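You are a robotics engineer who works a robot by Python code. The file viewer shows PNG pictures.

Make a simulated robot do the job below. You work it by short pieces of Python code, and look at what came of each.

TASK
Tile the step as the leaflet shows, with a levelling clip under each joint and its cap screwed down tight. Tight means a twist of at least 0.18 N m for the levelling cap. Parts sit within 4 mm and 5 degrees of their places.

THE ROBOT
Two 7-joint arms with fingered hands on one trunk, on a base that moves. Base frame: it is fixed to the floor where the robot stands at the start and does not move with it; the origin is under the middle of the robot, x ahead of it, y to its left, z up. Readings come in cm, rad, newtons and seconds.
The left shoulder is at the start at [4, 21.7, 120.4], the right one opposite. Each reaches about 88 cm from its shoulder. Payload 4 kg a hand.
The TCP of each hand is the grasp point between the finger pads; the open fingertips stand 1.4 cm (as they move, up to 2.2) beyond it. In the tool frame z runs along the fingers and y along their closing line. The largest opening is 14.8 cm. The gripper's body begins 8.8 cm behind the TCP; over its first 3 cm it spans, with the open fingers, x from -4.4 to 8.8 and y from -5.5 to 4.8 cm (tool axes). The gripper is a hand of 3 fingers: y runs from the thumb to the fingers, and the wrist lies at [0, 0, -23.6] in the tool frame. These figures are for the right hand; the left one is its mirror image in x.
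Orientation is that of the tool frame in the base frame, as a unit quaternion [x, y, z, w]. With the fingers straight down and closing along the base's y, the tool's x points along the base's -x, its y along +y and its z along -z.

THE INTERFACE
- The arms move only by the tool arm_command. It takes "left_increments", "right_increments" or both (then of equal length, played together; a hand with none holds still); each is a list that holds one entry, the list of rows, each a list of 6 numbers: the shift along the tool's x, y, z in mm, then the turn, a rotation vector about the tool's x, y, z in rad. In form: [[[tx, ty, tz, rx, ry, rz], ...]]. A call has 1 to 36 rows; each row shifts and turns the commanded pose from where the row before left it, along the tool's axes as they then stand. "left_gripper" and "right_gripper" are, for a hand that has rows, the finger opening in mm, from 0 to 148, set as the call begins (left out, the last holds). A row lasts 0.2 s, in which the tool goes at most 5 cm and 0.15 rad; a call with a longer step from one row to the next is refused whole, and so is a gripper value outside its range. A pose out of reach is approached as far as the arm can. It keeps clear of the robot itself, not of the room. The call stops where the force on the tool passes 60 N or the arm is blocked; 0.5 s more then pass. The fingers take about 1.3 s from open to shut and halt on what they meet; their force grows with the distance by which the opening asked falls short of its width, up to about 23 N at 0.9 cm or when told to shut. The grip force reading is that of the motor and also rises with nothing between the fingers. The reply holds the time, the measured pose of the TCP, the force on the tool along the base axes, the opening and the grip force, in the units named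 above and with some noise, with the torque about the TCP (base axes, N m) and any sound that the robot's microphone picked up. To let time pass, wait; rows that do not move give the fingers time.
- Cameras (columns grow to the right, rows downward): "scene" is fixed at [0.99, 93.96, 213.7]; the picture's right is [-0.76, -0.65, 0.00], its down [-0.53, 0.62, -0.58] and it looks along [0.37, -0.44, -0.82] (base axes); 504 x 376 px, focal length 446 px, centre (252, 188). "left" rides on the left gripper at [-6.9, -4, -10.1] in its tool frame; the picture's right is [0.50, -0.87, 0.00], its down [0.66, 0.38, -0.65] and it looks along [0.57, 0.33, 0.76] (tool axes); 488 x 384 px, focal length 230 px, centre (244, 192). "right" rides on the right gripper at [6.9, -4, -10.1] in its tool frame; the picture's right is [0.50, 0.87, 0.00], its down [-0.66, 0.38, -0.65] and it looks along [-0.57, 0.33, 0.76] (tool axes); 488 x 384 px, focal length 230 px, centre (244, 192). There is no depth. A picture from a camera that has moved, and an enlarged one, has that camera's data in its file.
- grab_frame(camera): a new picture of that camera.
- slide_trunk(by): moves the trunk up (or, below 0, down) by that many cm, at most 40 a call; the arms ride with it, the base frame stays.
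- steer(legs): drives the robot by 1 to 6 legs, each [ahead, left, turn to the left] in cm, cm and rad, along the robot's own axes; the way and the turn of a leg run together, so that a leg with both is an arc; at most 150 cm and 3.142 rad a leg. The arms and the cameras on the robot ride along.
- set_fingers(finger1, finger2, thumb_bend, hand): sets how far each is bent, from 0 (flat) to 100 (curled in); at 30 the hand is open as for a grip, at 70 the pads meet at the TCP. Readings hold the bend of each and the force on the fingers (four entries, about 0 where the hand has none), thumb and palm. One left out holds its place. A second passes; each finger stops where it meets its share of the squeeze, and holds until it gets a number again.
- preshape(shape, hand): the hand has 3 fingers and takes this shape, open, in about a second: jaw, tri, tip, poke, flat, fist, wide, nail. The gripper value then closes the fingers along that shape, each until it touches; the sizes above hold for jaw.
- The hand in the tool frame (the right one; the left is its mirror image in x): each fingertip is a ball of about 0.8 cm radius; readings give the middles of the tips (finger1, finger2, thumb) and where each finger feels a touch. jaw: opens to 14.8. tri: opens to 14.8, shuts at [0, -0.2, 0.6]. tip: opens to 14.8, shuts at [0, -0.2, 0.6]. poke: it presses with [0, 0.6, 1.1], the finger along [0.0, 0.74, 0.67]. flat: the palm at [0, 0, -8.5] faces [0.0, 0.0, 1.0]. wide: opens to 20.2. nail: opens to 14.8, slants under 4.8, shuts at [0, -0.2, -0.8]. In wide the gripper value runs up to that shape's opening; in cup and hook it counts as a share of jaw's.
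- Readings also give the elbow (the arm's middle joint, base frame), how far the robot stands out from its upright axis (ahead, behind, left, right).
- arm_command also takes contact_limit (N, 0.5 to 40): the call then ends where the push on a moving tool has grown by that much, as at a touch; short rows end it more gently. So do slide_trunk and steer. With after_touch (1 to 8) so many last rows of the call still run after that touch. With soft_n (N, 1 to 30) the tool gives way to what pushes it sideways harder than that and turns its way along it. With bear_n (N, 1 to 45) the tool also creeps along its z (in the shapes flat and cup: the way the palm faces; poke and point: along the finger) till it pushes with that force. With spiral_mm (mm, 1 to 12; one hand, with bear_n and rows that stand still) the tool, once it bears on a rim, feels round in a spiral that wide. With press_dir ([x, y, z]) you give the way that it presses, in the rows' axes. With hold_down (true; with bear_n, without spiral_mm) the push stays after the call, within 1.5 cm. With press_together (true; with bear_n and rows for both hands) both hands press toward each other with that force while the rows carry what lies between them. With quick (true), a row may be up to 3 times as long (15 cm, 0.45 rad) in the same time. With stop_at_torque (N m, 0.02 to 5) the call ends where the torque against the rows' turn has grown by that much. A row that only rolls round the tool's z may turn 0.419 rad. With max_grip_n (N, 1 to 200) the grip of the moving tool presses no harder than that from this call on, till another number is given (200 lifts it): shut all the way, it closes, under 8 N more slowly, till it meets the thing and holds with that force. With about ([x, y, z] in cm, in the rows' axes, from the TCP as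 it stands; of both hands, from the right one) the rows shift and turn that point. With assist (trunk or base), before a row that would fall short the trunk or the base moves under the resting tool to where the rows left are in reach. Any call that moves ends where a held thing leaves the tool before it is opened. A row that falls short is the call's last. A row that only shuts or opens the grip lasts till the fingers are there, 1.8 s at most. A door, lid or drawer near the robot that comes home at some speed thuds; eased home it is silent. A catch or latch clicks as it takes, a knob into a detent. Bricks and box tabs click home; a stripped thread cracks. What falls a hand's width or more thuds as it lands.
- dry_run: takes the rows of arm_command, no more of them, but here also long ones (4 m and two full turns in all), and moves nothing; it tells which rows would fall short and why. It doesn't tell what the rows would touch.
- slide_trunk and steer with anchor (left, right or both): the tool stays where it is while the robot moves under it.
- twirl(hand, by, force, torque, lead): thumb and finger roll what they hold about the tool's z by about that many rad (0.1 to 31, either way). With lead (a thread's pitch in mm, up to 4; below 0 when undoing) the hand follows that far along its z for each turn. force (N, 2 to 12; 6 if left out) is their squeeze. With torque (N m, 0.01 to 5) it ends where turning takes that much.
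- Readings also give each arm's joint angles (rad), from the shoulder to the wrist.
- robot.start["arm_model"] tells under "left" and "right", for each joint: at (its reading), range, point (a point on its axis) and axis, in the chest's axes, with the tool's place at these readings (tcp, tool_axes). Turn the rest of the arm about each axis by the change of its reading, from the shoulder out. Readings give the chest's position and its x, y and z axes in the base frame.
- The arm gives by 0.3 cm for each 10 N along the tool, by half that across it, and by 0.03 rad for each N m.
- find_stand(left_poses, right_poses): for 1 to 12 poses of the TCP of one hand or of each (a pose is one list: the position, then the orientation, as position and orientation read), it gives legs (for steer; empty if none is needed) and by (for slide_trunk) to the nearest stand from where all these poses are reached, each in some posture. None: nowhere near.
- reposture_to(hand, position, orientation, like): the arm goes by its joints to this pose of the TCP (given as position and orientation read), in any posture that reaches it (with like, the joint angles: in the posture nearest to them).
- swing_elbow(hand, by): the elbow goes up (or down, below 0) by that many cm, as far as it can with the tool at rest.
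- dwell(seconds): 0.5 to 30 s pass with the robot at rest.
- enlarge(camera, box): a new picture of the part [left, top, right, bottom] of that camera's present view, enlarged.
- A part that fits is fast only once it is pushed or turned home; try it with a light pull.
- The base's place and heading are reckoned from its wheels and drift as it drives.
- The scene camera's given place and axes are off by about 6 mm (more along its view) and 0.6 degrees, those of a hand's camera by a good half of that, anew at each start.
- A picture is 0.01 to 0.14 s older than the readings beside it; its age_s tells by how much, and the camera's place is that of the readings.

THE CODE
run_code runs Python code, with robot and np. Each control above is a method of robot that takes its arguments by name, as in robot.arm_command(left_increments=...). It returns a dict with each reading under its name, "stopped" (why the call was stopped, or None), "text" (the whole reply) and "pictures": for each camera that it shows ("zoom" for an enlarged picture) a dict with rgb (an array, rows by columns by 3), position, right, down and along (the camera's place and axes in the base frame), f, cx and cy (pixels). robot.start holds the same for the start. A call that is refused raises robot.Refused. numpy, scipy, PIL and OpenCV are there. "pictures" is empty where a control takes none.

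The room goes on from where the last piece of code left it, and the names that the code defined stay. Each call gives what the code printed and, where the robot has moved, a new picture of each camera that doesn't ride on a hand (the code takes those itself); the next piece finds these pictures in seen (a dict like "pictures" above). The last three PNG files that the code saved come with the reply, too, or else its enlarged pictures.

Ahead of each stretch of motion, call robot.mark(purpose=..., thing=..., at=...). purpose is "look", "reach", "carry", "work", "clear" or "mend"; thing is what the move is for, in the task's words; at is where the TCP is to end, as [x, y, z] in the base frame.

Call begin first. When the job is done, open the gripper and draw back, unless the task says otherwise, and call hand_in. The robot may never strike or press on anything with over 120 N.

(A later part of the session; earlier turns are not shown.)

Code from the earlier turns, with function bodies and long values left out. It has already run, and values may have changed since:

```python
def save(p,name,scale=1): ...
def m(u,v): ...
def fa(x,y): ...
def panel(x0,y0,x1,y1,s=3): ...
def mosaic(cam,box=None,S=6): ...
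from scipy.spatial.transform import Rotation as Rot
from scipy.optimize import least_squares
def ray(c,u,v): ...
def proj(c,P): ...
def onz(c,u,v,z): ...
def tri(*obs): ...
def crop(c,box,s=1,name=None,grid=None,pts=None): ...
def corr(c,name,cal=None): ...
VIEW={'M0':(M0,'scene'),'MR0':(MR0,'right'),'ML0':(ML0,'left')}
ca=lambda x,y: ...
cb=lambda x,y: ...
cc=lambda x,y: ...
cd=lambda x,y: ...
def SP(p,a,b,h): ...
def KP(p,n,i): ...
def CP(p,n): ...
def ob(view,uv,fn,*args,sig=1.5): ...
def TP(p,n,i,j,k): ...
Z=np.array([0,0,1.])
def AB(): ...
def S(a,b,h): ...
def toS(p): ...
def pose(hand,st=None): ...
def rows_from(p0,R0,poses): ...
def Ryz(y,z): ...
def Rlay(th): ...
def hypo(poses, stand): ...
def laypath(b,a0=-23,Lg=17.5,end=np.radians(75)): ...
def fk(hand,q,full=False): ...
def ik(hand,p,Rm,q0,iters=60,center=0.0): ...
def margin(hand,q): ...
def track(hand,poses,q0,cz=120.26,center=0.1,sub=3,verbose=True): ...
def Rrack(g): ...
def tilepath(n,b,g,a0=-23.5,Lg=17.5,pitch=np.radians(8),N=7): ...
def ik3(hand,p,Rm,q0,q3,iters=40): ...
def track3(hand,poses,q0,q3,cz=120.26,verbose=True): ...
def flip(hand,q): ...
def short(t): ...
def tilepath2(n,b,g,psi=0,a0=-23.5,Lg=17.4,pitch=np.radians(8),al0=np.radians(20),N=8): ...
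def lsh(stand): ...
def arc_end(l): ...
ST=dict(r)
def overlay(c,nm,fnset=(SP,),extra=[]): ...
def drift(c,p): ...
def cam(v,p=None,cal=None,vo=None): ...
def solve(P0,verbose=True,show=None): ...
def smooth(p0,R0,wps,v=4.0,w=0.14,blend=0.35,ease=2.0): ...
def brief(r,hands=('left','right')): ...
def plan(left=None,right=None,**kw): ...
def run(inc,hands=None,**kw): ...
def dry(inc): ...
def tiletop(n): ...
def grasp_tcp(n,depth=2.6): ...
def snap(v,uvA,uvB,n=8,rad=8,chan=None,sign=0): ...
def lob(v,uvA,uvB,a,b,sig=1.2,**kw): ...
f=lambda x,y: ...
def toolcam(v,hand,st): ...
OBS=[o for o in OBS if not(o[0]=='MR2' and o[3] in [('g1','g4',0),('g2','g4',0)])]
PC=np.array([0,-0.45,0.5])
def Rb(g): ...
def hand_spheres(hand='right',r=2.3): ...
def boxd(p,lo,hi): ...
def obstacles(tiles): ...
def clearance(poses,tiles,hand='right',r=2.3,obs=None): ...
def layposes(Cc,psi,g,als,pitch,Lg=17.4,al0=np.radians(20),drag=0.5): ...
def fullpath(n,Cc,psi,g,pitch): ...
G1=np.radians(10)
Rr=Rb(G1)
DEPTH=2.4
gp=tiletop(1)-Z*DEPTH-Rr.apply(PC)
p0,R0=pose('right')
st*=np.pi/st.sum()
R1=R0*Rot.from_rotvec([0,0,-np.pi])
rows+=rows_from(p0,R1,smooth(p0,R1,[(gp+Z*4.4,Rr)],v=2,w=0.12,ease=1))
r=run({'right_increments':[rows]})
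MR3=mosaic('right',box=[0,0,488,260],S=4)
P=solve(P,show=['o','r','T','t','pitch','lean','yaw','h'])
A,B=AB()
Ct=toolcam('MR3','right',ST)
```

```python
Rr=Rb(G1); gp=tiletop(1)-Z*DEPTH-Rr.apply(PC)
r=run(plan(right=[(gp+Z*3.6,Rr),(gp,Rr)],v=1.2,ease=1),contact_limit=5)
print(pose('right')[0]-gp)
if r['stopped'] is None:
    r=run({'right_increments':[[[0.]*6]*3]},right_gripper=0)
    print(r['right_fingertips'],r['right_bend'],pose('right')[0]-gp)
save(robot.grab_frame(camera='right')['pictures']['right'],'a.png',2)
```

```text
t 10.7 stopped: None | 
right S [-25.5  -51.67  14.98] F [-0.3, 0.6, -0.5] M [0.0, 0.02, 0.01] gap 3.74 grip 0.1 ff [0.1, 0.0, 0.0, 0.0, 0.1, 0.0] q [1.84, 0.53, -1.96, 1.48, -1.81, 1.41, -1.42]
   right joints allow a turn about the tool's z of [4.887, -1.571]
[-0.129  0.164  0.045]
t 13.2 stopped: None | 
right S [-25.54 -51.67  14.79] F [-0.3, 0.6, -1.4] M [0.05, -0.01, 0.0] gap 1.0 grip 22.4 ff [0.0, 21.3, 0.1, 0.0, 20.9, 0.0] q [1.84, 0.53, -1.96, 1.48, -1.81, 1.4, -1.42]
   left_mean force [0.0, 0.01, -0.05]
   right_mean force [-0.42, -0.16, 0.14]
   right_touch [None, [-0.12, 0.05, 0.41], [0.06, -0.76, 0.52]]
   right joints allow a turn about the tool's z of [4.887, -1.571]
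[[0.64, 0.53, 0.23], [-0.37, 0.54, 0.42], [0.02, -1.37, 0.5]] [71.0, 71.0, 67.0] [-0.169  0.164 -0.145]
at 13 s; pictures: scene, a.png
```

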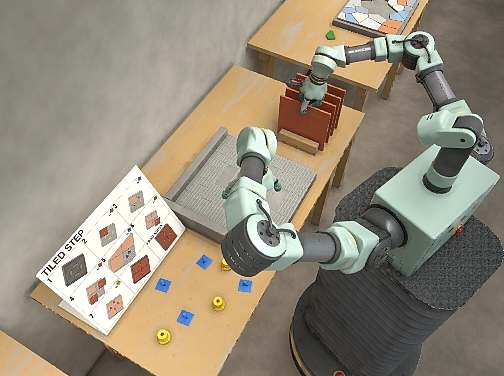

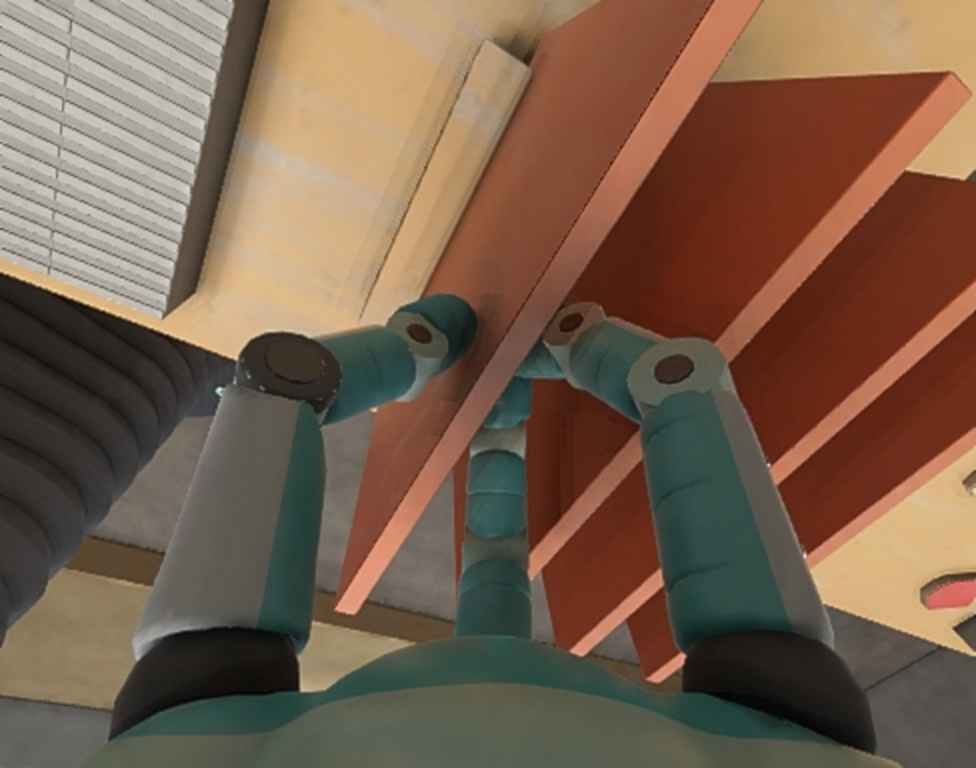

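```python
p0,R0=pose('right')
Cc=(-34,-33.8); PSI=np.radians(42)
lay=layposes(Cc,PSI,G1,np.radians([20,90]),np.radians(12))
robot.mark(purpose='carry',thing='first tile',at=lay[-1][0].round(1).tolist())
inc=plan(right=[(p0+Z*5.5,R0)],v=1.5,ease=1); inc['right_increments'][0]+=[[0.]*6]*2
r=run(inc); print(r['right_fingertips'])
MR4=mosaic('right',box=[100,0,400,340],S=3); VIEW['MR4']=(MR4,'right')
crop(MR4,[0,0,900,1020],1,'a.png',pts=[proj(cam('MR4'),TP(P,1,i,j,k)+pose('right')[0]-p0) for i in (0,0.25,0.5,0.75,1) for j in (0,1) for k in (0,1)])
```

```text
t 15.1 stopped: None | 
right S [-25.35 -51.8   20.45] F [0.0, -0.3, -6.6] M [-0.03, 0.01, 0.0] gap 1.0 grip 23.3 ff [0.0, 22.2, 0.1, 0.0, 21.0, 0.0] q [1.93, 0.52, -1.95, 1.45, -1.76, 1.51, -1.5]
   left_mean force [-0.21, -0.02, 0.08]
   right_mean force [-0.04, 0.25, -6.46]
   right_touch [None, [-0.06, 0.2, 0.45], [-0.04, -0.85, 0.5]]
   right joints allow a turn about the tool's z of [5.061, -1.396]
[[0.64, 0.53, 0.23], [-0.37, 0.54, 0.42], [0.02, -1.37, 0.5]]
at 15 s; pictures: scene, a.png
```

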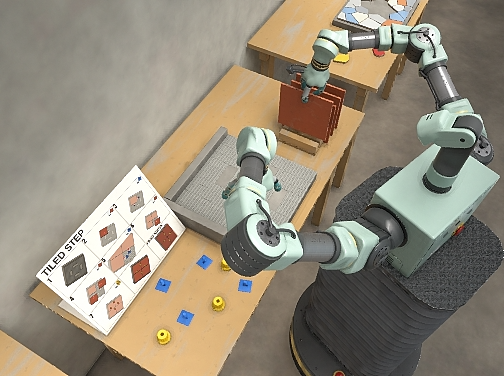

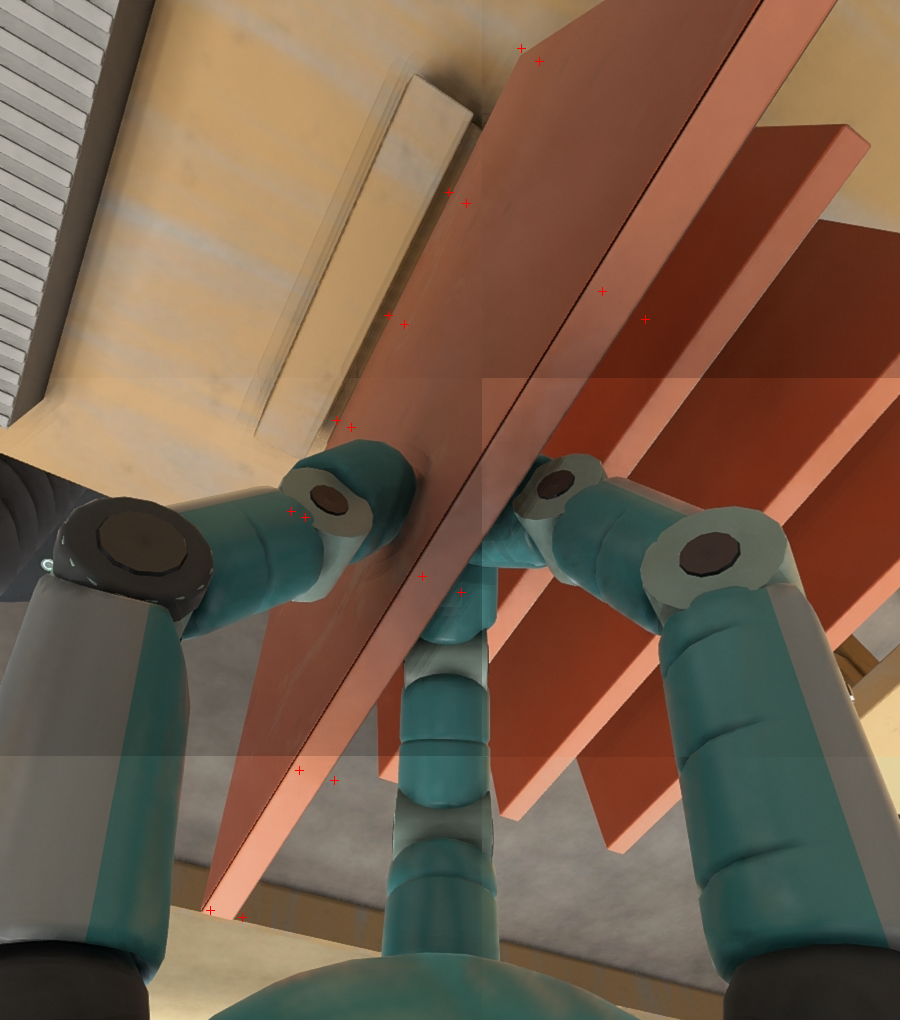

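```python
LG=17.45
def layposes(Cc,psi,g,als,pitch,Lg=17.45,al0=np.radians(18),drag=0.5,dz=0):
    D=B*np.cos(psi)+A*np.sin(psi); ax=np.cross(D,Z); out=[]
    for al in als:
        f_=np.clip((al-al0)/(np.pi/2-al0),0,1)
        foot=S(Cc[0],Cc[1],dz)+D*(10+drag*(1-f_))
        up=Z*np.cos(al)-D*np.sin(al); nr=D*np.cos(al)+Z*np.sin(al)
        pin=foot+up*Lg+nr*0.4
        R=Rot.from_rotvec(ax*al)*Rot.from_rotvec(-Z*psi)*Rb(g)*Rot.from_rotvec([-f_*pitch,0,0])
        out.append((pin-R.apply(PC),R))
    return out
PC=np.array([0,-0.4,0.5])
lay=layposes(Cc,PSI,G1,np.radians([18,90]),np.radians(12))
p1,R1=lay[0]; p0,R0=pose('right')
mid=(p0*0.25+p1*0.75); mid[2]=p0[2]-0.2
inc=plan(right=[(mid,R0*Rot.from_rotvec((R0.inv()*R1).as_rotvec()*0.75)),(p1+Z*1.3,R1)],v=2.6,w=0.1,ease=3); inc['right_increments'][0]+=[[0.]*6]*2
print(len(inc['right_increments'][0]))
r=run(inc); print(r['right_fingertips'])
MR5=mosaic('right',S=3); VIEW['MR5']=(MR5,'right')
def heldtile(hand='right',g=None,Lg=17.45):
    p,R=pose(hand); Rt=R*Rb(g).inv(); pin=p+R.apply(PC)
    return [pin+Rt.apply(A*i+B*j+Z*k) for i in (-10,-5,0,5,10) for j in (0.4,) for k in (-Lg,20-Lg)]
crop(MR5,[0,0,1464,1152],0.8,'a.png',pts=[proj(cam('MR5'),x) for x in heldtile(g=G1)])
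```

```text
14
t 18.2 stopped: None | 
right S [-30.83 -29.85  18.42] F [0.2, -0.2, -6.4] M [-0.11, 0.09, -0.01] gap 1.01 grip 22.9 ff [0.1, 0.0, 0.0, 0.1, 20.2, 0.0] q [1.83, 0.35, -1.75, 1.98, -2.08, 1.4, 0.11]
   left_mean force [-0.59, -0.04, 0.47]
   right_mean force [-0.12, 0.43, -6.67]
   right_touch [None, None, [-0.17, -0.72, 0.54]]
   right joints allow a turn about the tool's z of [3.491, -3.316]
[[0.64, 0.53, 0.23], [-0.28, 0.65, 0.31], [0.02, -1.37, 0.5]]
at 18 s; pictures: scene, a.png
```

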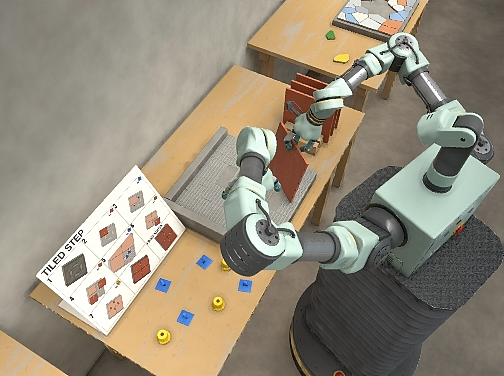

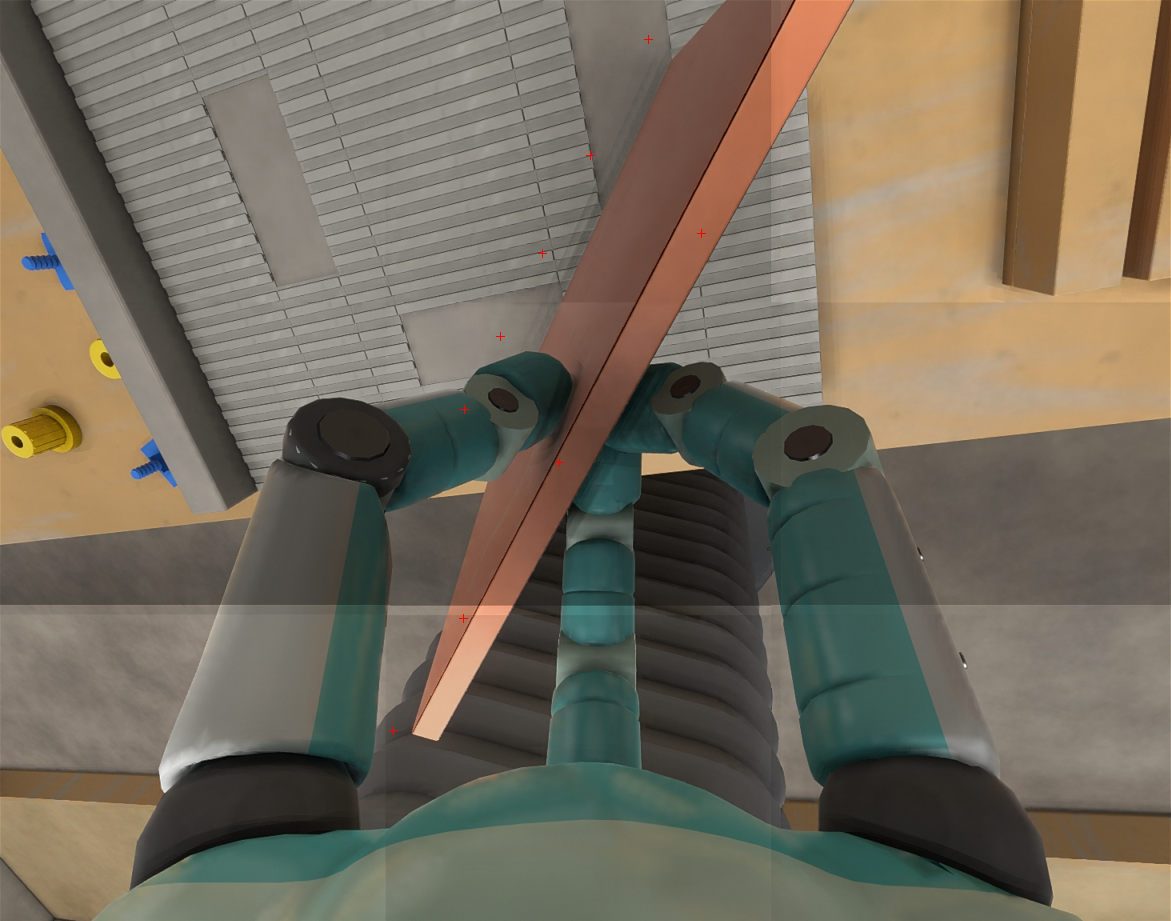

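```python
def linres(C,uv,Pa,Pb):
    n=np.cross(Pa-C['position'],Pb-C['position']); n=np.array([n@C['right'],n@C['down'],n@C['along']])
    return ((uv[:,0]-C['cx'])*n[0]+(uv[:,1]-C['cy'])*n[1]+C['f']*n[2])/np.hypot(n[0],n[1])
C=cam('MR5'); p,R=pose('right'); Rt0=R*Rb(G1).inv(); pin=p+R.apply(PC)
def ht(x,i,j,k): return pin+x[:3]+(Rot.from_rotvec(x[3:])*Rt0).apply(A*10*i+B*0.38*j+Z*(-LG if k==0 else 20-LG))
E=[(snap('MR5',f(793,3),f(414,731)),(1,1,1),(-1,1,1)),(snap('MR5',f(851,3),f(650,363),n=5),(1,-1,1),(-1,-1,1)),(snap('MR5',f(572,505),f(440,738),n=4),(1,-1,1),(-1,-1,1)),
   (snap('MR5',f(669,66),f(543,347),n=6),(1,1,0),(-1,1,0)),(snap('MR5',f(722,4),f(673,60),n=3),(1,1,0),(1,1,1)),(snap('MR5',f(485,490),f(414,728),n=5),(-1,1,0),(-1,1,1))]
def res(x): return np.concatenate([linres(C,uv,ht(x,*a),ht(x,*b)) for uv,a,b in E]+[proj(C,ht(x,-1,1,1))-f(412,735),proj(C,ht(x,-1,-1,1))-f(438,741)])
so=least_squares(res,np.zeros(6),loss='soft_l1'); x=so.x; print(x[:3],np.degrees(R.inv().apply(x[3:])),np.abs(so.fun).max())
for i in (1,-1):
    print('foot',toS(ht(x,i,-1,0)),'top',toS(ht(x,i,-1,1)))
D=B*np.cos(PSI)+A*np.sin(PSI); print('planned foot',toS(S(Cc[0],Cc[1],0)+D*10.5))
```

```text
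[ 0.06  -0.17  -0.097] [-5.007 -0.844 -4.369] 8.00970197593972
foot [-20.634 -33.247   0.741] top [-23.087 -36.615  20.302]
foot [-36.324 -20.845   0.908] top [-38.777 -24.213  20.47 ]
planned foot [-26.974 -25.997   0.   ]
at 18 s; pictures: none, as the robot has not moved
```

```python
psi=np.radians(38.5); D=B*np.cos(psi)+A*np.sin(psi); Cc=(-34.2,-34.1)
foot_now=(ht(x,1,-1,0)+ht(x,-1,-1,0))/2; foot_goal=S(Cc[0],Cc[1],0)+D*10.4
d=foot_goal-foot_now; print(d)
p0,R0=pose('right')
r=run(plan(right=[(p0+d+Z*0.55,R0),(p0+d-Z*0.35,R0)],v=0.5,ease=1,blend=0.3),contact_limit=3)
print(pose('right')[0]-(p0+d))
```

```text
[ 0.529  1.211 -0.824]
t 20.0 stopped: stopped in row 6 (right hand): the force on the tool changed by as much as was asked; the commanded pose now lies on the row's line, as far along as the tool got | 
right S [-30.17 -28.87  17.65] F [0.4, -0.3, -5.0] M [-0.09, 0.07, -0.01] gap 1.01 grip 23.5 ff [0.0, 0.0, 0.1, 0.0, 20.7, 0.0] q [1.81, 0.31, -1.75, 1.95, -2.09, 1.4, 0.12]
   right_touch [None, None, [0.01, -0.85, 0.49]]
   right joints allow a turn about the tool's z of [3.491, -3.316]
   stopped in row 6 (right hand) the force on the tool changed by as much as was asked; the commanded pose now lies on the row's line, as far along as the tool got
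[-0.069 -0.121  0.054]
at 20 s; pictures: scene
```

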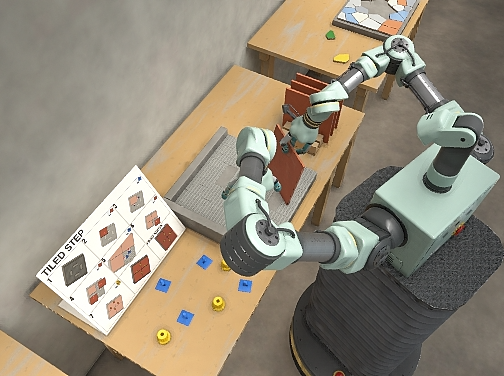

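```python
def arc(foot,psi,g,pitch,al1=90,drag=0.4,N=14,Lend=None):
    p0,R0=pose('right'); D=B*np.cos(psi)+A*np.sin(psi); ax=np.cross(D,Z)
    v=p0+R0.apply(PC)-foot; lat=v@ax; rad=np.hypot(v@D,v@Z); Lg=np.sqrt(rad**2-0.16); al0=np.arctan2(-v@D,v@Z)+np.arctan2(0.4,Lg)
    nom=lambda al,f_:Rot.from_rotvec(ax*al)*Rot.from_rotvec(-Z*psi)*Rb(g)*Rot.from_rotvec([-f_*pitch,0,0])
    dev=(nom(al0,0).inv()*R0).as_rotvec(); out=[]
    for f_ in np.linspace(0,1,N+1)[1:]:
        al=al0+f_*(np.radians(al1)-al0)
        pin=foot-D*drag*f_+ax*lat+(Z*np.cos(al)-D*np.sin(al))*Lg+(D*np.cos(al)+Z*np.sin(al))*0.4
        R=nom(al,f_)*Rot.from_rotvec(dev*(1-f_)); out.append((pin-R.apply(PC),R))
    print('al0',np.degrees(al0).round(1),'Lg',Lg.round(2),'lat',lat.round(2))
    return out
foot=foot_now+(pose('right')[0]-p0); print(toS(foot))
foot[2]=P['oz']+0.0
ps=arc(foot,psi,G1,np.radians(12),al1=87.5)
print(clearance(ps,[2,3,4],r=1.3))
inc=plan(right=ps,v=2.0,w=0.085,ease=3,blend=0); inc['right_increments'][0]+=[[0.]*6]*2
t=robot.dry_run(**inc)['text']; print(len(inc['right_increments'][0]),short(t))
if 'every row' in t:
    r=run(inc); print(r['right_fingertips'],pose('right')[0]-ps[-1][0])
    save(robot.grab_frame(camera='right')['pictures']['right'],'a.png',2)
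    save(robot.enlarge(camera='scene',box=[230,130,370,235])['pictures']['zoom'],'b.png',2)
```

```text
[-27.817 -26.066   0.054]
al0 11.6 Lg 17.58 lat 0.02
{'table': (np.float64(2.9), 'finger', 13), 'bed': (np.float64(1.4), 'finger', 13)}
18 every row is in reach
t 23.9 stopped: None | 
right S [-39.28 -40.57   0.95] F [1.1, 0.1, -2.9] M [0.12, -0.04, 0.0] gap 1.02 grip 22.8 ff [0.0, 0.0, 0.1, 0.0, 23.2, 0.0] q [0.69, 1.03, -1.47, 1.94, -2.39, -0.21, 0.2]
   left_mean force [0.11, 0.29, 0.56]
   right_mean force [0.8, 1.16, -2.79]
   right_touch [None, None, [-0.01, -0.72, 0.55]]
   right joints allow a turn about the tool's z of [3.142, -3.491]
[[0.56, 0.73, 0.28], [-0.24, 0.71, 0.45], [-0.01, -1.13, 0.32]] [ 0.132 -0.032  0.042]
at 24 s; pictures: scene, a.png, b.png
```

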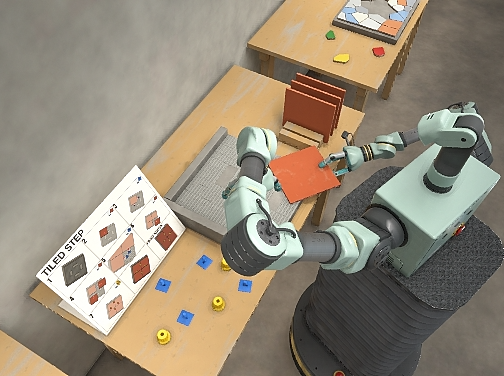

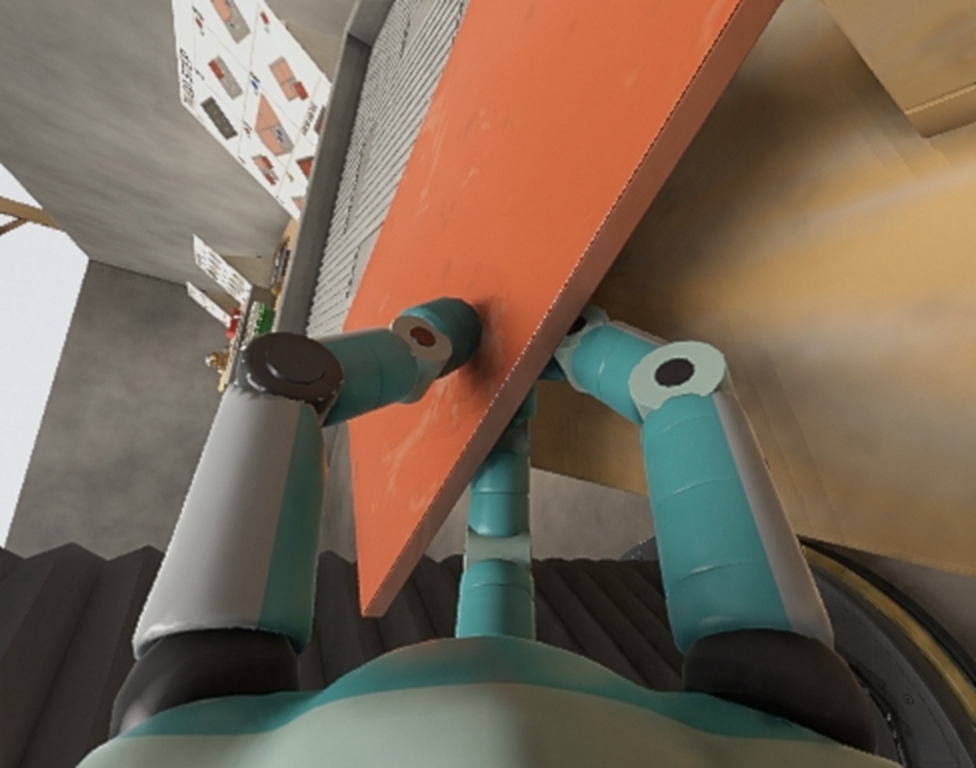

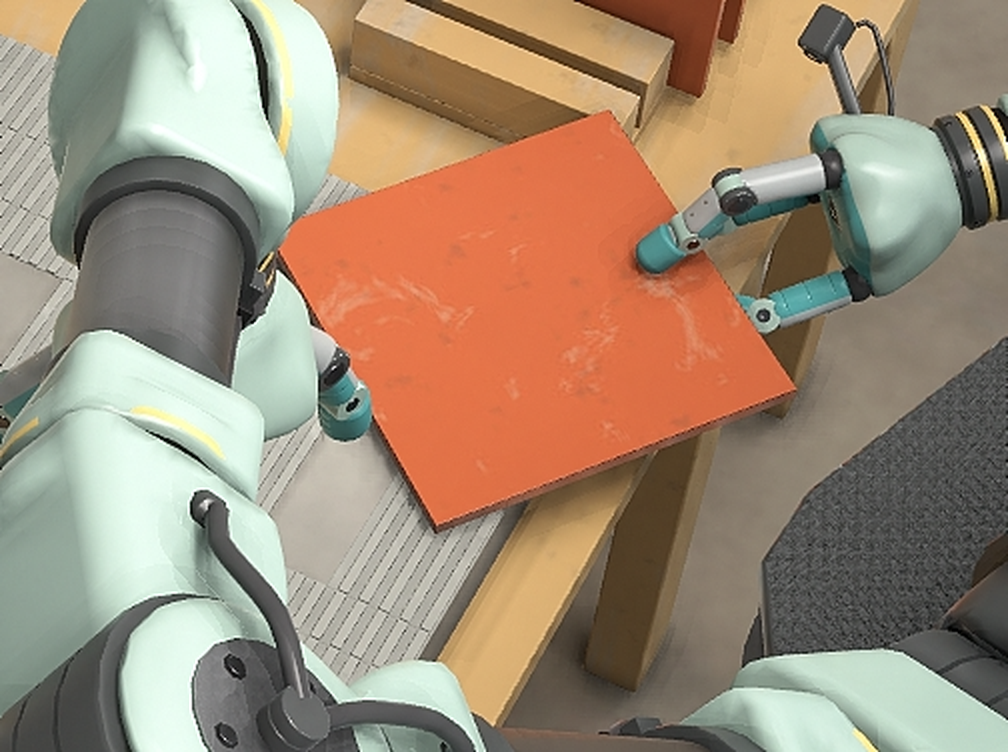

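```python
zc=robot.enlarge(camera='scene',box=[230,130,370,235])['pictures']['zoom']; Cz=drift(corr(zc,'scene'),P)
cs=[toS(onz(Cz,u/2,v/2,P['oz']+h)) for u,v,h in [(610,111,1.6),(796,389,1.6),(437,526,0.8),(272,235,0.8)]]; print(np.array(cs),np.mean(cs,0))
p0,R0=pose('right')
inc=plan(right=[(p0-Z*0.72,R0)],v=0.3,ease=1); inc['right_increments'][0]+=[[0.]*6]*3
r=run(inc); print(r['right_fingertips'])
```

```text
[[-32.541 -48.26    1.6  ]
 [-48.159 -36.095   1.6  ]
 [-35.964 -20.468   0.8  ]
 [-20.545 -32.558   0.8  ]] [-34.302 -34.345   1.2  ]
t 25.3 stopped: None | 
right S [-39.22 -40.68   0.52] F [-1.1, 0.9, 6.8] M [0.2, -0.1, 0.05] gap 1.03 grip 23.1 ff [0.0, 0.1, 0.0, 0.0, 29.3, 0.0] q [0.69, 1.03, -1.48, 1.92, -2.39, -0.24, 0.21]
   left_mean force [-0.04, 0.11, -0.02]
   right_mean force [-1.87, 0.46, 5.61]
   right_touch [None, None, [0.02, -0.77, 0.63]]
   right joints allow a turn about the tool's z of [3.142, -3.491]
[[0.72, 0.69, 0.37], [-0.27, 0.63, 0.51], [0.0, -1.21, 0.5]]
at 25 s; pictures: scene, 320_zoom.png
```

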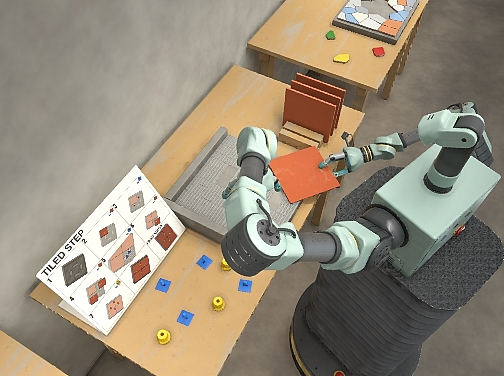

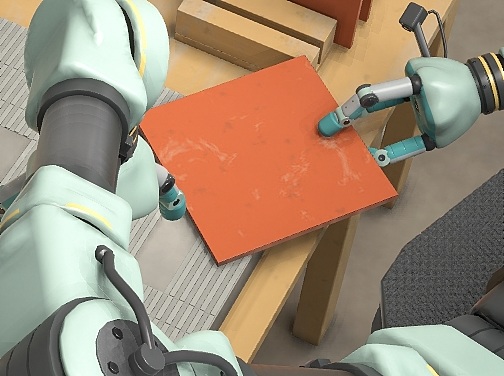

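```python
def Rv(phi):  # hand straight down, tool y at azimuth phi (deg) in step axes
    a=np.radians(phi); return Ryz(A*np.cos(a)+B*np.sin(a),-Z)
def slerp(Ra,Rb_,f_): return Ra*Rot.from_rotvec((Ra.inv()*Rb_).as_rotvec()*f_)
p0,R0=pose('right'); Rr=Rb(G1); gp2=tiletop(2)-Z*DEPTH-Rr.apply(PC)
def back_path(p0,R0,D,goal,Rg):
    w1=p0-D*5+Z*0.1; s1=toS(w1); sg=toS(goal)
    return [(w1,R0),(S(s1[0]-0.5,s1[1],9),slerp(R0,Rg,0.25)),(S(s1[0]+4,s1[1]-2.5,21.5),slerp(R0,Rg,0.7)),(goal+Z*2.2-A*3+B*2,Rg),(goal,Rg)]
wp=back_path(p0,R0,D,gp2+Z*4.6,Rr)
seq=smooth(p0,R0,wp,v=3.2,w=0.12,ease=2)
obs=obstacles([2,3,4]); print(len(seq),clearance(seq,[2,3,4],r=2.6))
tc=np.array([-34.3,-34.35]); 
pl,Rl=pose('left'); Lgoal=S(tc[0]+1.8,tc[1]+1.8,0.8+1.8+3.0)
seqL=smooth(pl,Rl,[(Lgoal+Z*9+B*6,Rv(100)),(Lgoal,Rv(105))],v=3.2,w=0.12,ease=2); print(len(seqL))
n=len(seq); seqL=[(pl,Rl)]*(n+1-len(seqL))+seqL; seq=seq+[seq[-1]]
print('hand distance',min(np.linalg.norm(a[0]-b[0]) for a,b in zip(seq,seqL)))
inc={'right_increments':[[[0.]*6]*4+rows_from(p0,R0,seq)],'left_increments':[[[0.]*6]*4+rows_from(pl,Rl,seqL)]}
dry(inc)
```

```text
18 {'table': (np.float64(2.3), 'finger', 0), 'bed': (np.float64(2.6), 'finger', 0), 'tile2': (np.float64(1.4), 'finger', 17), 'tile3': (np.float64(2.2), 'finger', 17)}
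16
hand distance 27.482369567333574
23 rows: left hand would fall short: row 16, 17, 18, 19, 20, 21, 22, 23 (row 16: joint 1, 2 at its end (1 is at the shoulder); short by 2.4 cm and 0.035 rad; another posture of the arm reaches the last pose; with assist the robot looks for a place from which the rows are in reach) | right hand would fall short: row 11, 12, 13, 14, 15, 16, 17, 18, 19, 20 (row 11: joint 3 at its end (1 is at the shoulder); short by 1.6 cm and 0
at 25 s; pictures: scene
```

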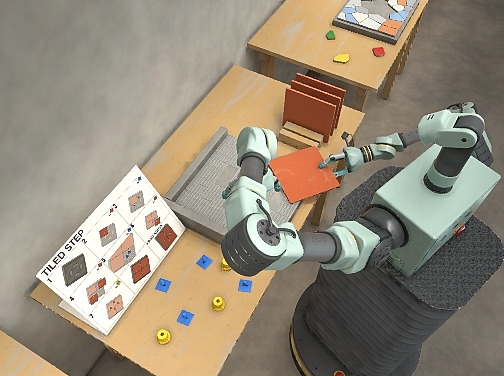

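```python
def tochest(poses):
    cp=np.array(ST['chest position']); ca_=np.array(ST['chest axes']); Rc=Rot.from_matrix(ca_.T)
    return [(Rc.inv().apply(p-cp)+[0.2,0.06,120.26],Rc.inv()*R) for p,R in poses]
def fromchest(t,Rt):
    cp=np.array(ST['chest position']); Rc=Rot.from_matrix(np.array(ST['chest axes']).T)
    return Rc.apply(t)+cp,Rc*Rot.from_matrix(Rt)
def solveq(hand,pz,q0,q3):
    p,R=tochest([pz])[0]; q,e=ik3(hand,p-np.array([0.2,0.06,120.26]),R.as_matrix(),q0,q3,iters=80); q=(q+np.pi)%(2*np.pi)-np.pi; return q,e
print(ST['left_joint angles'],ST['right_joint angles'])
tests={'drag0':(S(-32.5,-32.5,2.5),105),'drag1':(S(-10,-10,2.5),143),'drag2':(S(-13,-27,2.5),143),'k1':(S(-35.9,11.8,-1),110),'k3':(S(-13,24.4,-1),110),'c3':(S(-23,38,-1),110),'clip1':(S(-10,-22,3),110),'clip3':(S(-22,-30,3),110)}
for q3 in (1.2,1.6):
  for k,(p,phi) in tests.items():
    out=[]
    for q0 in ([1.4,0.7,q3,1.7,-2.0,1.6,-1],[1.4,0.7,q3,1.7,2.0,-1.6,0]):
        q,e=solveq('left',(p,Rv(phi)),q0,q3); out.append(f"{np.round(q,2).tolist()} e{e:.2f}")
    print(q3,k,*out)
# right: ways back
for name,wp in {'a':[(p0-D*4.5+Z*0.2,R0),(p0-D*4.5+Z*3,slerp(R0,Rr,0.3)),(p0-D*1+Z*14,slerp(R0,Rr,0.6))],
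                'b':[(p0-D*4.5+Z*0.2,slerp(R0,Rr,0.1)),(p0-D*4.5+Z*4,slerp(R0,Rr,0.3)),(p0+D*2+Z*14,slerp(R0,Rr,0.6))],
                'c':[(p0-D*4.5+Z*0.2,R0),(p0-D*4.5+Z*4,R0*Rot.from_rotvec([-0.45,0,0])),(p0+D*3+Z*15,R0*Rot.from_rotvec([-0.8,0,0]))]}.items():
    wp=wp+[(gp2+Z*7.5-A*3+B*6,Rr),(gp2+Z*4.6,Rr)]
    seq=smooth(p0,R0,wp,v=3.2,w=0.12,ease=2); print(name,clearance(seq,[2,3,4],r=2.6)); dry({'right_increments':[rows_from(p0,R0,seq)]})
```

```text
[-0.251, 2.222, 0.518, 2.218, -1.426, 1.607, -1.22] [0.688, 1.026, -1.484, 1.922, -2.393, -0.239, 0.209]
1.2 drag0 [1.54, -0.02, 1.2, -1.21, -1.06, -1.44, -2.46] e0.00 [1.54, -0.02, 1.2, -1.21, 1.26, 1.44, -0.15] e0.00
1.2 drag1 [1.21, -0.37, 1.2, 1.17, 1.29, 2.02, -1.69] e0.00 [1.51, 0.42, 1.2, -0.79, 1.39, 1.49, -0.38] e0.00
1.2 drag2 [-1.61, 2.98, 1.2, 0.87, -1.78, 1.5, -0.05] e0.00 [1.26, -0.54, 1.2, 0.87, -0.63, -1.89, -3.11] e0.00
1.2 k1 [-1.75, 1.69, 1.2, 2.31, -2.37, 1.41, -0.33] e0.00 [0.71, -0.3, 1.2, 2.3, 0.64, -3.14, 2.18] e0.01
1.2 k3 [-1.66, 1.95, 1.2, 1.18, -1.8, 1.34, -1.29] e0.00 [1.02, 0.24, 1.2, 1.18, -0.08, -2.21, 1.82] e0.00
1.2 c3 [-1.69, 1.6, 1.2, 1.29, -1.79, 1.3, -1.51] e0.00 [0.75, 0.5, 1.2, 1.29, 0.45, -2.55, 1.87] e0.00
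1.2 clip1 [-1.6, 2.89, 1.2, 0.85, -1.78, 1.51, -0.74] e0.00 [1.28, -0.43, 1.2, 0.85, -0.59, -1.92, 2.53] e0.00
1.2 clip3 [0.93, -0.51, 1.2, 2.4, 2.19, -3.12, -2.54] e2.32 [1.18, -0.84, 1.2, 1.29, -0.69, -1.91, 2.49] e0.00
1.6 drag0 [1.36, -1.16, 1.6, 1.59, 1.18, 1.61, -1.88] e0.00 [1.36, -1.16, 1.6, 1.59, 1.18, 1.61, -1.88] e0.00
1.6 drag1 [1.4, -0.4, 1.6, 1.17, 1.15, 1.71, -1.59] e0.00 [1.4, -0.4, 1.6, 1.17, -0.94, -1.71, 2.59] e0.00
1.6 drag2 [1.41, -0.56, 1.6, 0.87, 1.1, 1.67, -1.11] e0.00 [1.41, -0.56, 1.6, 0.87, 1.1, 1.67, -1.11] e0.00
1.6 k1 [1.08, -0.35, 1.6, 2.31, 1.3, 2.15, 2.75] e0.00 [1.08, -0.35, 1.6, 2.31, 1.3, 2.15, 2.75] e0.00
1.6 k3 [1.27, 0.2, 1.6, 1.18, 1.3, 1.8, -2.82] e0.00 [1.27, 0.2, 1.6, 1.18, -0.72, -1.8, 1.44] e0.00
1.6 c3 [1.13, 0.44, 1.6, 1.29, 1.35, 1.97, 3.04] e0.00 [1.13, 0.44, 1.6, 1.29, -0.49, -1.97, 1.2] e0.00
1.6 clip1 [1.42, -0.46, 1.6, 0.85, 1.1, 1.69, -1.78] e0.00 [1.42, -0.46, 1.6, 0.85, -1.02, -1.69, 2.39] e0.00
1.6 clip3 [1.4, -0.86, 1.6, 1.29, 1.13, 1.66, -1.8] e0.00 [1.4, -0.86, 1.6, 1.29, -1.01, -1.66, 2.35] e0.00
a {'table': (np.float64(2.3), 'finger', 0), 'bed': (np.float64(2.7), 'finger', 0), 'tile2': (np.float64(1.4), 'finger', 17), 'tile3': (np.float64(2.2), 'finger', 17)}
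18 rows: every row is in reach
b {'table': (np.float64(2.5), 'finger', 0), 'bed': (np.float64(2.7), 'finger', 0), 'tile2': (np.float64(1.4), 'finger', 16), 'tile3': (np.float64(2.2), 'finger', 16)}
17 rows: every row is in reach
c {'table': (np.float64(2.3), 'finger', 0), 'bed': (np.float64(2.6), 'finger', 0), 'tile2': (np.float64(1.4), 'finger', 20), 'tile3': (np.float64(2.2), 'finger', 20)}
21 rows: every row is in reach
at 25 s; pictures: scene
```

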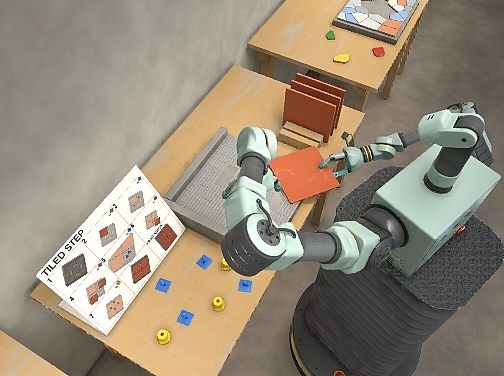

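```python
def back_path(p0,R0,D,goal,Rg):
    return [(p0-D*4.8+Z*0.2,slerp(R0,Rg,0.04)),(p0-D*4.8+Z*3.5,slerp(R0,Rg,0.3)),(p0-D*0+Z*14,slerp(R0,Rg,0.6)),(goal+Z*2.9-A*3+B*6,Rg),(goal,Rg)]
seq=smooth(p0,R0,back_path(p0,R0,D,gp2+Z*4.6,Rr),v=3.2,w=0.12,ease=2)
inc={'right_increments':[[[0.]*6]*3+rows_from(p0,R0,seq)]}
t=robot.dry_run(**inc)['text']; print(short(t),clearance(seq,[2,3,4],r=2.6))
if 'every row' in t:
    robot.mark(purpose='clear',thing='first tile',at=(gp2+Z*4.6).round(1).tolist())
    r=run(inc,right_gripper=38)
    save(robot.enlarge(camera='scene',box=[230,130,370,235])['pictures']['zoom'],'b.png',2)
for q3 in (-1.5,-1.9):
  for k,(p,phi) in tests.items():
    q,e=solveq('left',(p,Rv(phi)),[1.4,0.7,q3,1.7,-1.9,1.6,-0.5],q3); print(q3,k,np.round(q,2).tolist(),round(e,3))
qa=np.array(ST['left_joint angles']); qb,e=solveq('left',(Lgoal+Z*4,Rv(105)),[1.4,0.7,-1.7,1.7,-1.9,1.6,-0.5],-1.75); print(qb,e)
for f_ in np.linspace(0,1,7):
    t,Rt,pts,_=fk('left',qa+(qb-qa)*f_,True); p,R=fromchest(t,Rt); print(toS(p).round(1),R.apply([0,0,1]).round(2),'elbow',toS(fromchest(pts[3],Rt)[0]).round(0))
```

```text
every row is in reach {'table': (np.float64(2.4), 'finger', 0), 'bed': (np.float64(2.7), 'finger', 0), 'tile2': (np.float64(1.4), 'finger', 17), 'tile3': (np.float64(2.2), 'finger', 17)}
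t 31.5 stopped: None | 
right S [-25.26 -56.16  19.34] F [-0.2, 0.5, -0.3] M [0.03, -0.04, -0.03] gap 3.75 grip 0.1 ff [0.1, 0.1, 0.1, 0.0, 0.1, 0.1] q [2.01, 0.5, -2.21, 1.35, -1.52, 1.34, -1.63]
   right joints allow a turn about the tool's z of [4.712, -1.222]
-1.5 drag0 [1.29, 0.18, -1.5, 1.59, -2.48, 1.94, -0.19] 0.0
-1.5 drag1 [1.36, 0.6, -1.5, 1.17, -2.25, 1.75, -0.25] 0.0
-1.5 drag2 [1.37, 0.19, -1.5, 0.87, -2.29, 1.77, -0.15] 0.0
-1.5 k1 [0.99, 1.46, -1.5, 2.31, -2.4, 1.48, -0.38] 0.001
-1.5 k3 [1.2, 1.21, -1.5, 1.19, -2.03, 1.51, -1.33] 0.0
-1.5 c3 [1.03, 1.54, -1.5, 1.3, -1.82, 1.32, -1.51] 0.0
-1.5 clip1 [1.38, 0.28, -1.5, 0.86, -2.27, 1.77, -0.83] 0.0
-1.5 clip3 [1.35, 0.23, -1.5, 1.29, -2.37, 1.85, -0.4] 0.0
-1.9 drag0 [1.56, 0.15, -1.9, 1.59, -2.01, 1.47, 0.07] 0.0
-1.9 drag1 [1.55, 0.58, -1.9, 1.17, -1.88, 1.48, -0.14] 0.001
-1.9 drag2 [1.52, 0.17, -1.9, 0.87, -1.83, 1.52, -0.05] 0.0
-1.9 k1 [1.35, 1.45, -1.9, 2.31, -2.38, 1.42, -0.33] 0.0
-1.9 k3 [1.46, 1.2, -1.9, 1.19, -1.82, 1.36, -1.28] 0.0
-1.9 c3 [1.41, 1.54, -1.9, 1.3, -1.79, 1.3, -1.51] 0.001
-1.9 clip1 [1.53, 0.26, -1.9, 0.86, -1.82, 1.53, -0.74] 0.0
-1.9 clip3 [1.56, 0.2, -1.9, 1.29, -1.91, 1.48, -0.22] 0.0
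[ 1.627  0.178 -1.75   1.64  -2.034  1.675 -0.007] 1.1456085312712881e-05
[-34.3   3.1  30.1] [-0. -0. -1.] elbow [-47.  28.  58.]
[-30.9   9.1  26.4] [ 0.06 -0.26 -0.96] elbow [-50.  36.  48.]
[-28.9   7.3  19.1] [ 0.04 -0.5  -0.87] elbow [-48.  37.  36.]
[-28.   -2.7  12.9] [-0.08 -0.63 -0.77] elbow [-42.  31.  26.]
[-29.6 -16.1  10.2] [-0.24 -0.58 -0.78] elbow [-34.  21.  24.]
[-32.7 -26.8   9.5] [-0.27 -0.34 -0.9 ] elbow [-29.   7.  28.]
[-32.5 -32.5   9.6] [ 0. -0. -1.] elbow [-29.  -5.  38.]
at 32 s; pictures: scene, b.png
```

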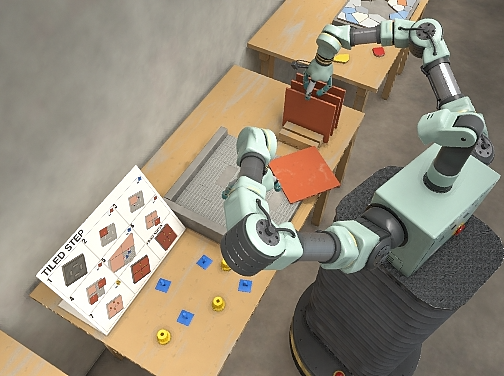

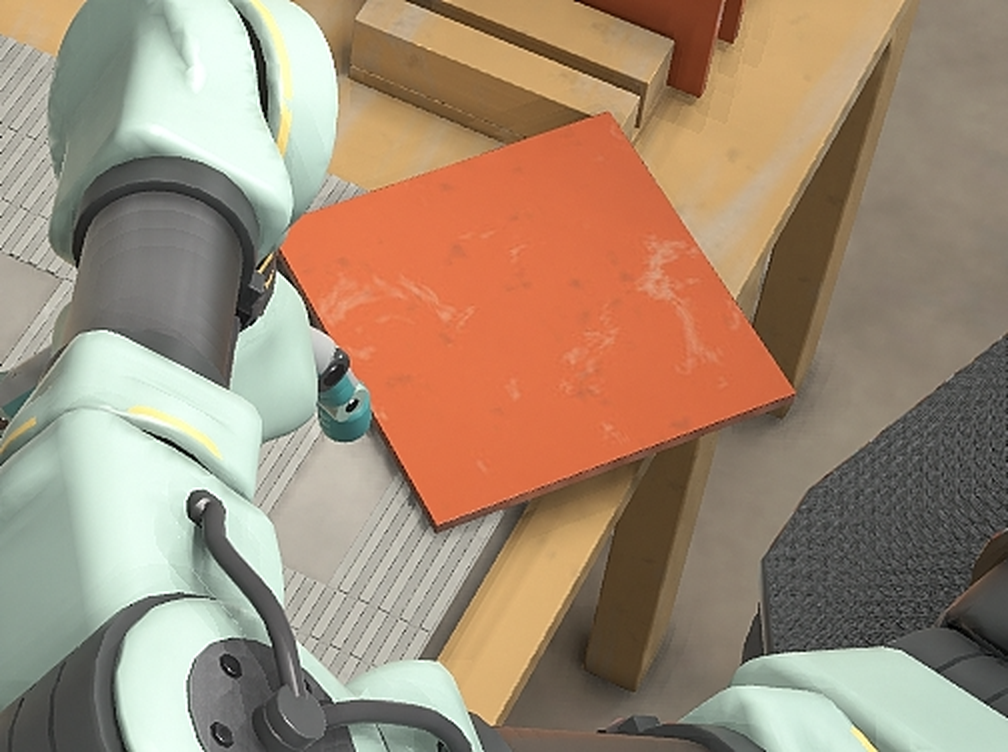

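```python
hov=S(-32,-29.5,13); Rh=Rv(105)
qb,e=solveq('left',(hov,Rh),[1.4,0.7,-1.7,1.7,-1.9,1.6,-0.5],-1.8); print(qb)
robot.mark(purpose='reach',thing='first tile',at=S(-32.5,-32.5,2.4).round(1).tolist())
r=robot.reposture_to(hand='left',position=hov.tolist(),orientation=Rh.as_quat().tolist(),like=qb.tolist()); ST.update(r); brief(r)
ML2=mosaic('left',S=3); VIEW['ML2']=(ML2,'left')
crop(ML2,[0,0,1464,1152],1,'a.png',pts=overlay(ML2,'left'))
```

```text
[ 1.745  0.256 -1.8    1.734 -1.919  1.629  0.004]
Traceback (most recent call last):
  File "code35", line 5, in <module>
    r=robot.reposture_to(hand='left',position=hov.tolist(),orientation=Rh.as_quat().tolist(),like=qb.tolist()); ST.update(r); brief(r)
Refused: it found no way there; nothing moved
at 32 s; pictures: scene
```

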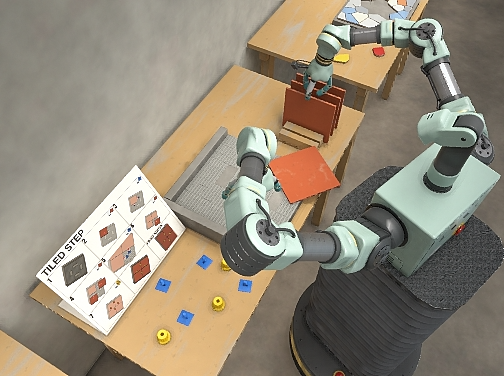

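```python
done=False
for (pos,phi,q3,uselike) in [((-32,-25,18),105,-1.8,True),((-32,-25,18),105,-1.4,True),((-32,-18,20),100,-1.8,True),((-32,-18,20),100,-2.1,True),((-32,-10,22),90,-1.8,True),((-32,-10,22),90,-2.1,True),((-32,-10,22),90,-1.4,True)]:
    hov=S(*pos); Rh=Rv(phi)
    qb,e=solveq('left',(hov,Rh),[1.4,0.7,q3,1.7,-1.9,1.6,-0.5],q3)
    try:
        r=robot.reposture_to(hand='left',position=[float(x) for x in hov],orientation=[float(x) for x in Rh.as_quat()],like=[float(x) for x in qb]); ST.update(r); brief(r); done=True; break
    except robot.Refused as ex: print(pos,phi,np.round(qb,2),ex)
```

```text
(-32, -25, 18) 105 [ 1.87  0.38 -1.8   1.86 -1.83  1.66 -0.02] it found no way there; nothing moved
(-32, -25, 18) 105 [ 1.57  0.38 -1.4   1.86 -2.27  2.15 -0.22] it found no way there; nothing moved
(-32, -18, 20) 100 [ 1.93  0.57 -1.8   2.02 -1.83  1.7  -0.16] it found no way there; nothing moved
(-32, -18, 20) 100 [ 2.15  0.49 -2.1   2.02 -1.58  1.38 -0.12] it found no way there; nothing moved
t 37.4 stopped: None | 
left S [-31.95  -9.99  22.04] F [1.1, -0.6, 0.5] M [0.04, 0.0, 0.0] gap 14.76 grip 0.1 ff [0.0, 0.0, 0.0, 0.0, 0.0, 0.1] q [1.99, 0.8, -1.78, 2.17, -1.84, 1.8, -0.46]
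right S [-25.28 -56.18  19.31] F [0.3, -0.3, 0.3] M [0.01, 0.02, 0.01] gap 3.75 grip 0.1 ff [0.1, 0.0, 0.1, 0.1, 0.0, 0.0] q [2.01, 0.5, -2.2, 1.36, -1.53, 1.35, -1.62]
at 37 s; pictures: scene
```

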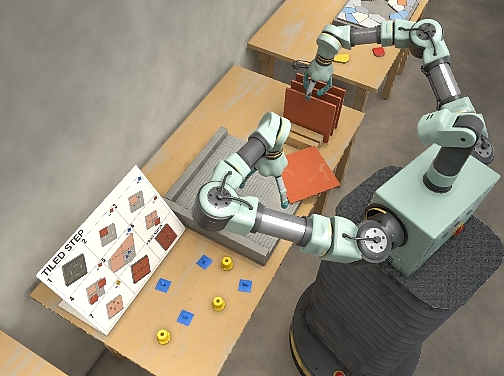

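```python
ML2=mosaic('left',box=[0,0,488,260],S=4); VIEW['ML2']=(ML2,'left')
crop(ML2,[0,0,1952,1040],0.9,'a.png',pts=overlay(ML2,'left'))
```

```text
at 37 s; pictures: a.png
```

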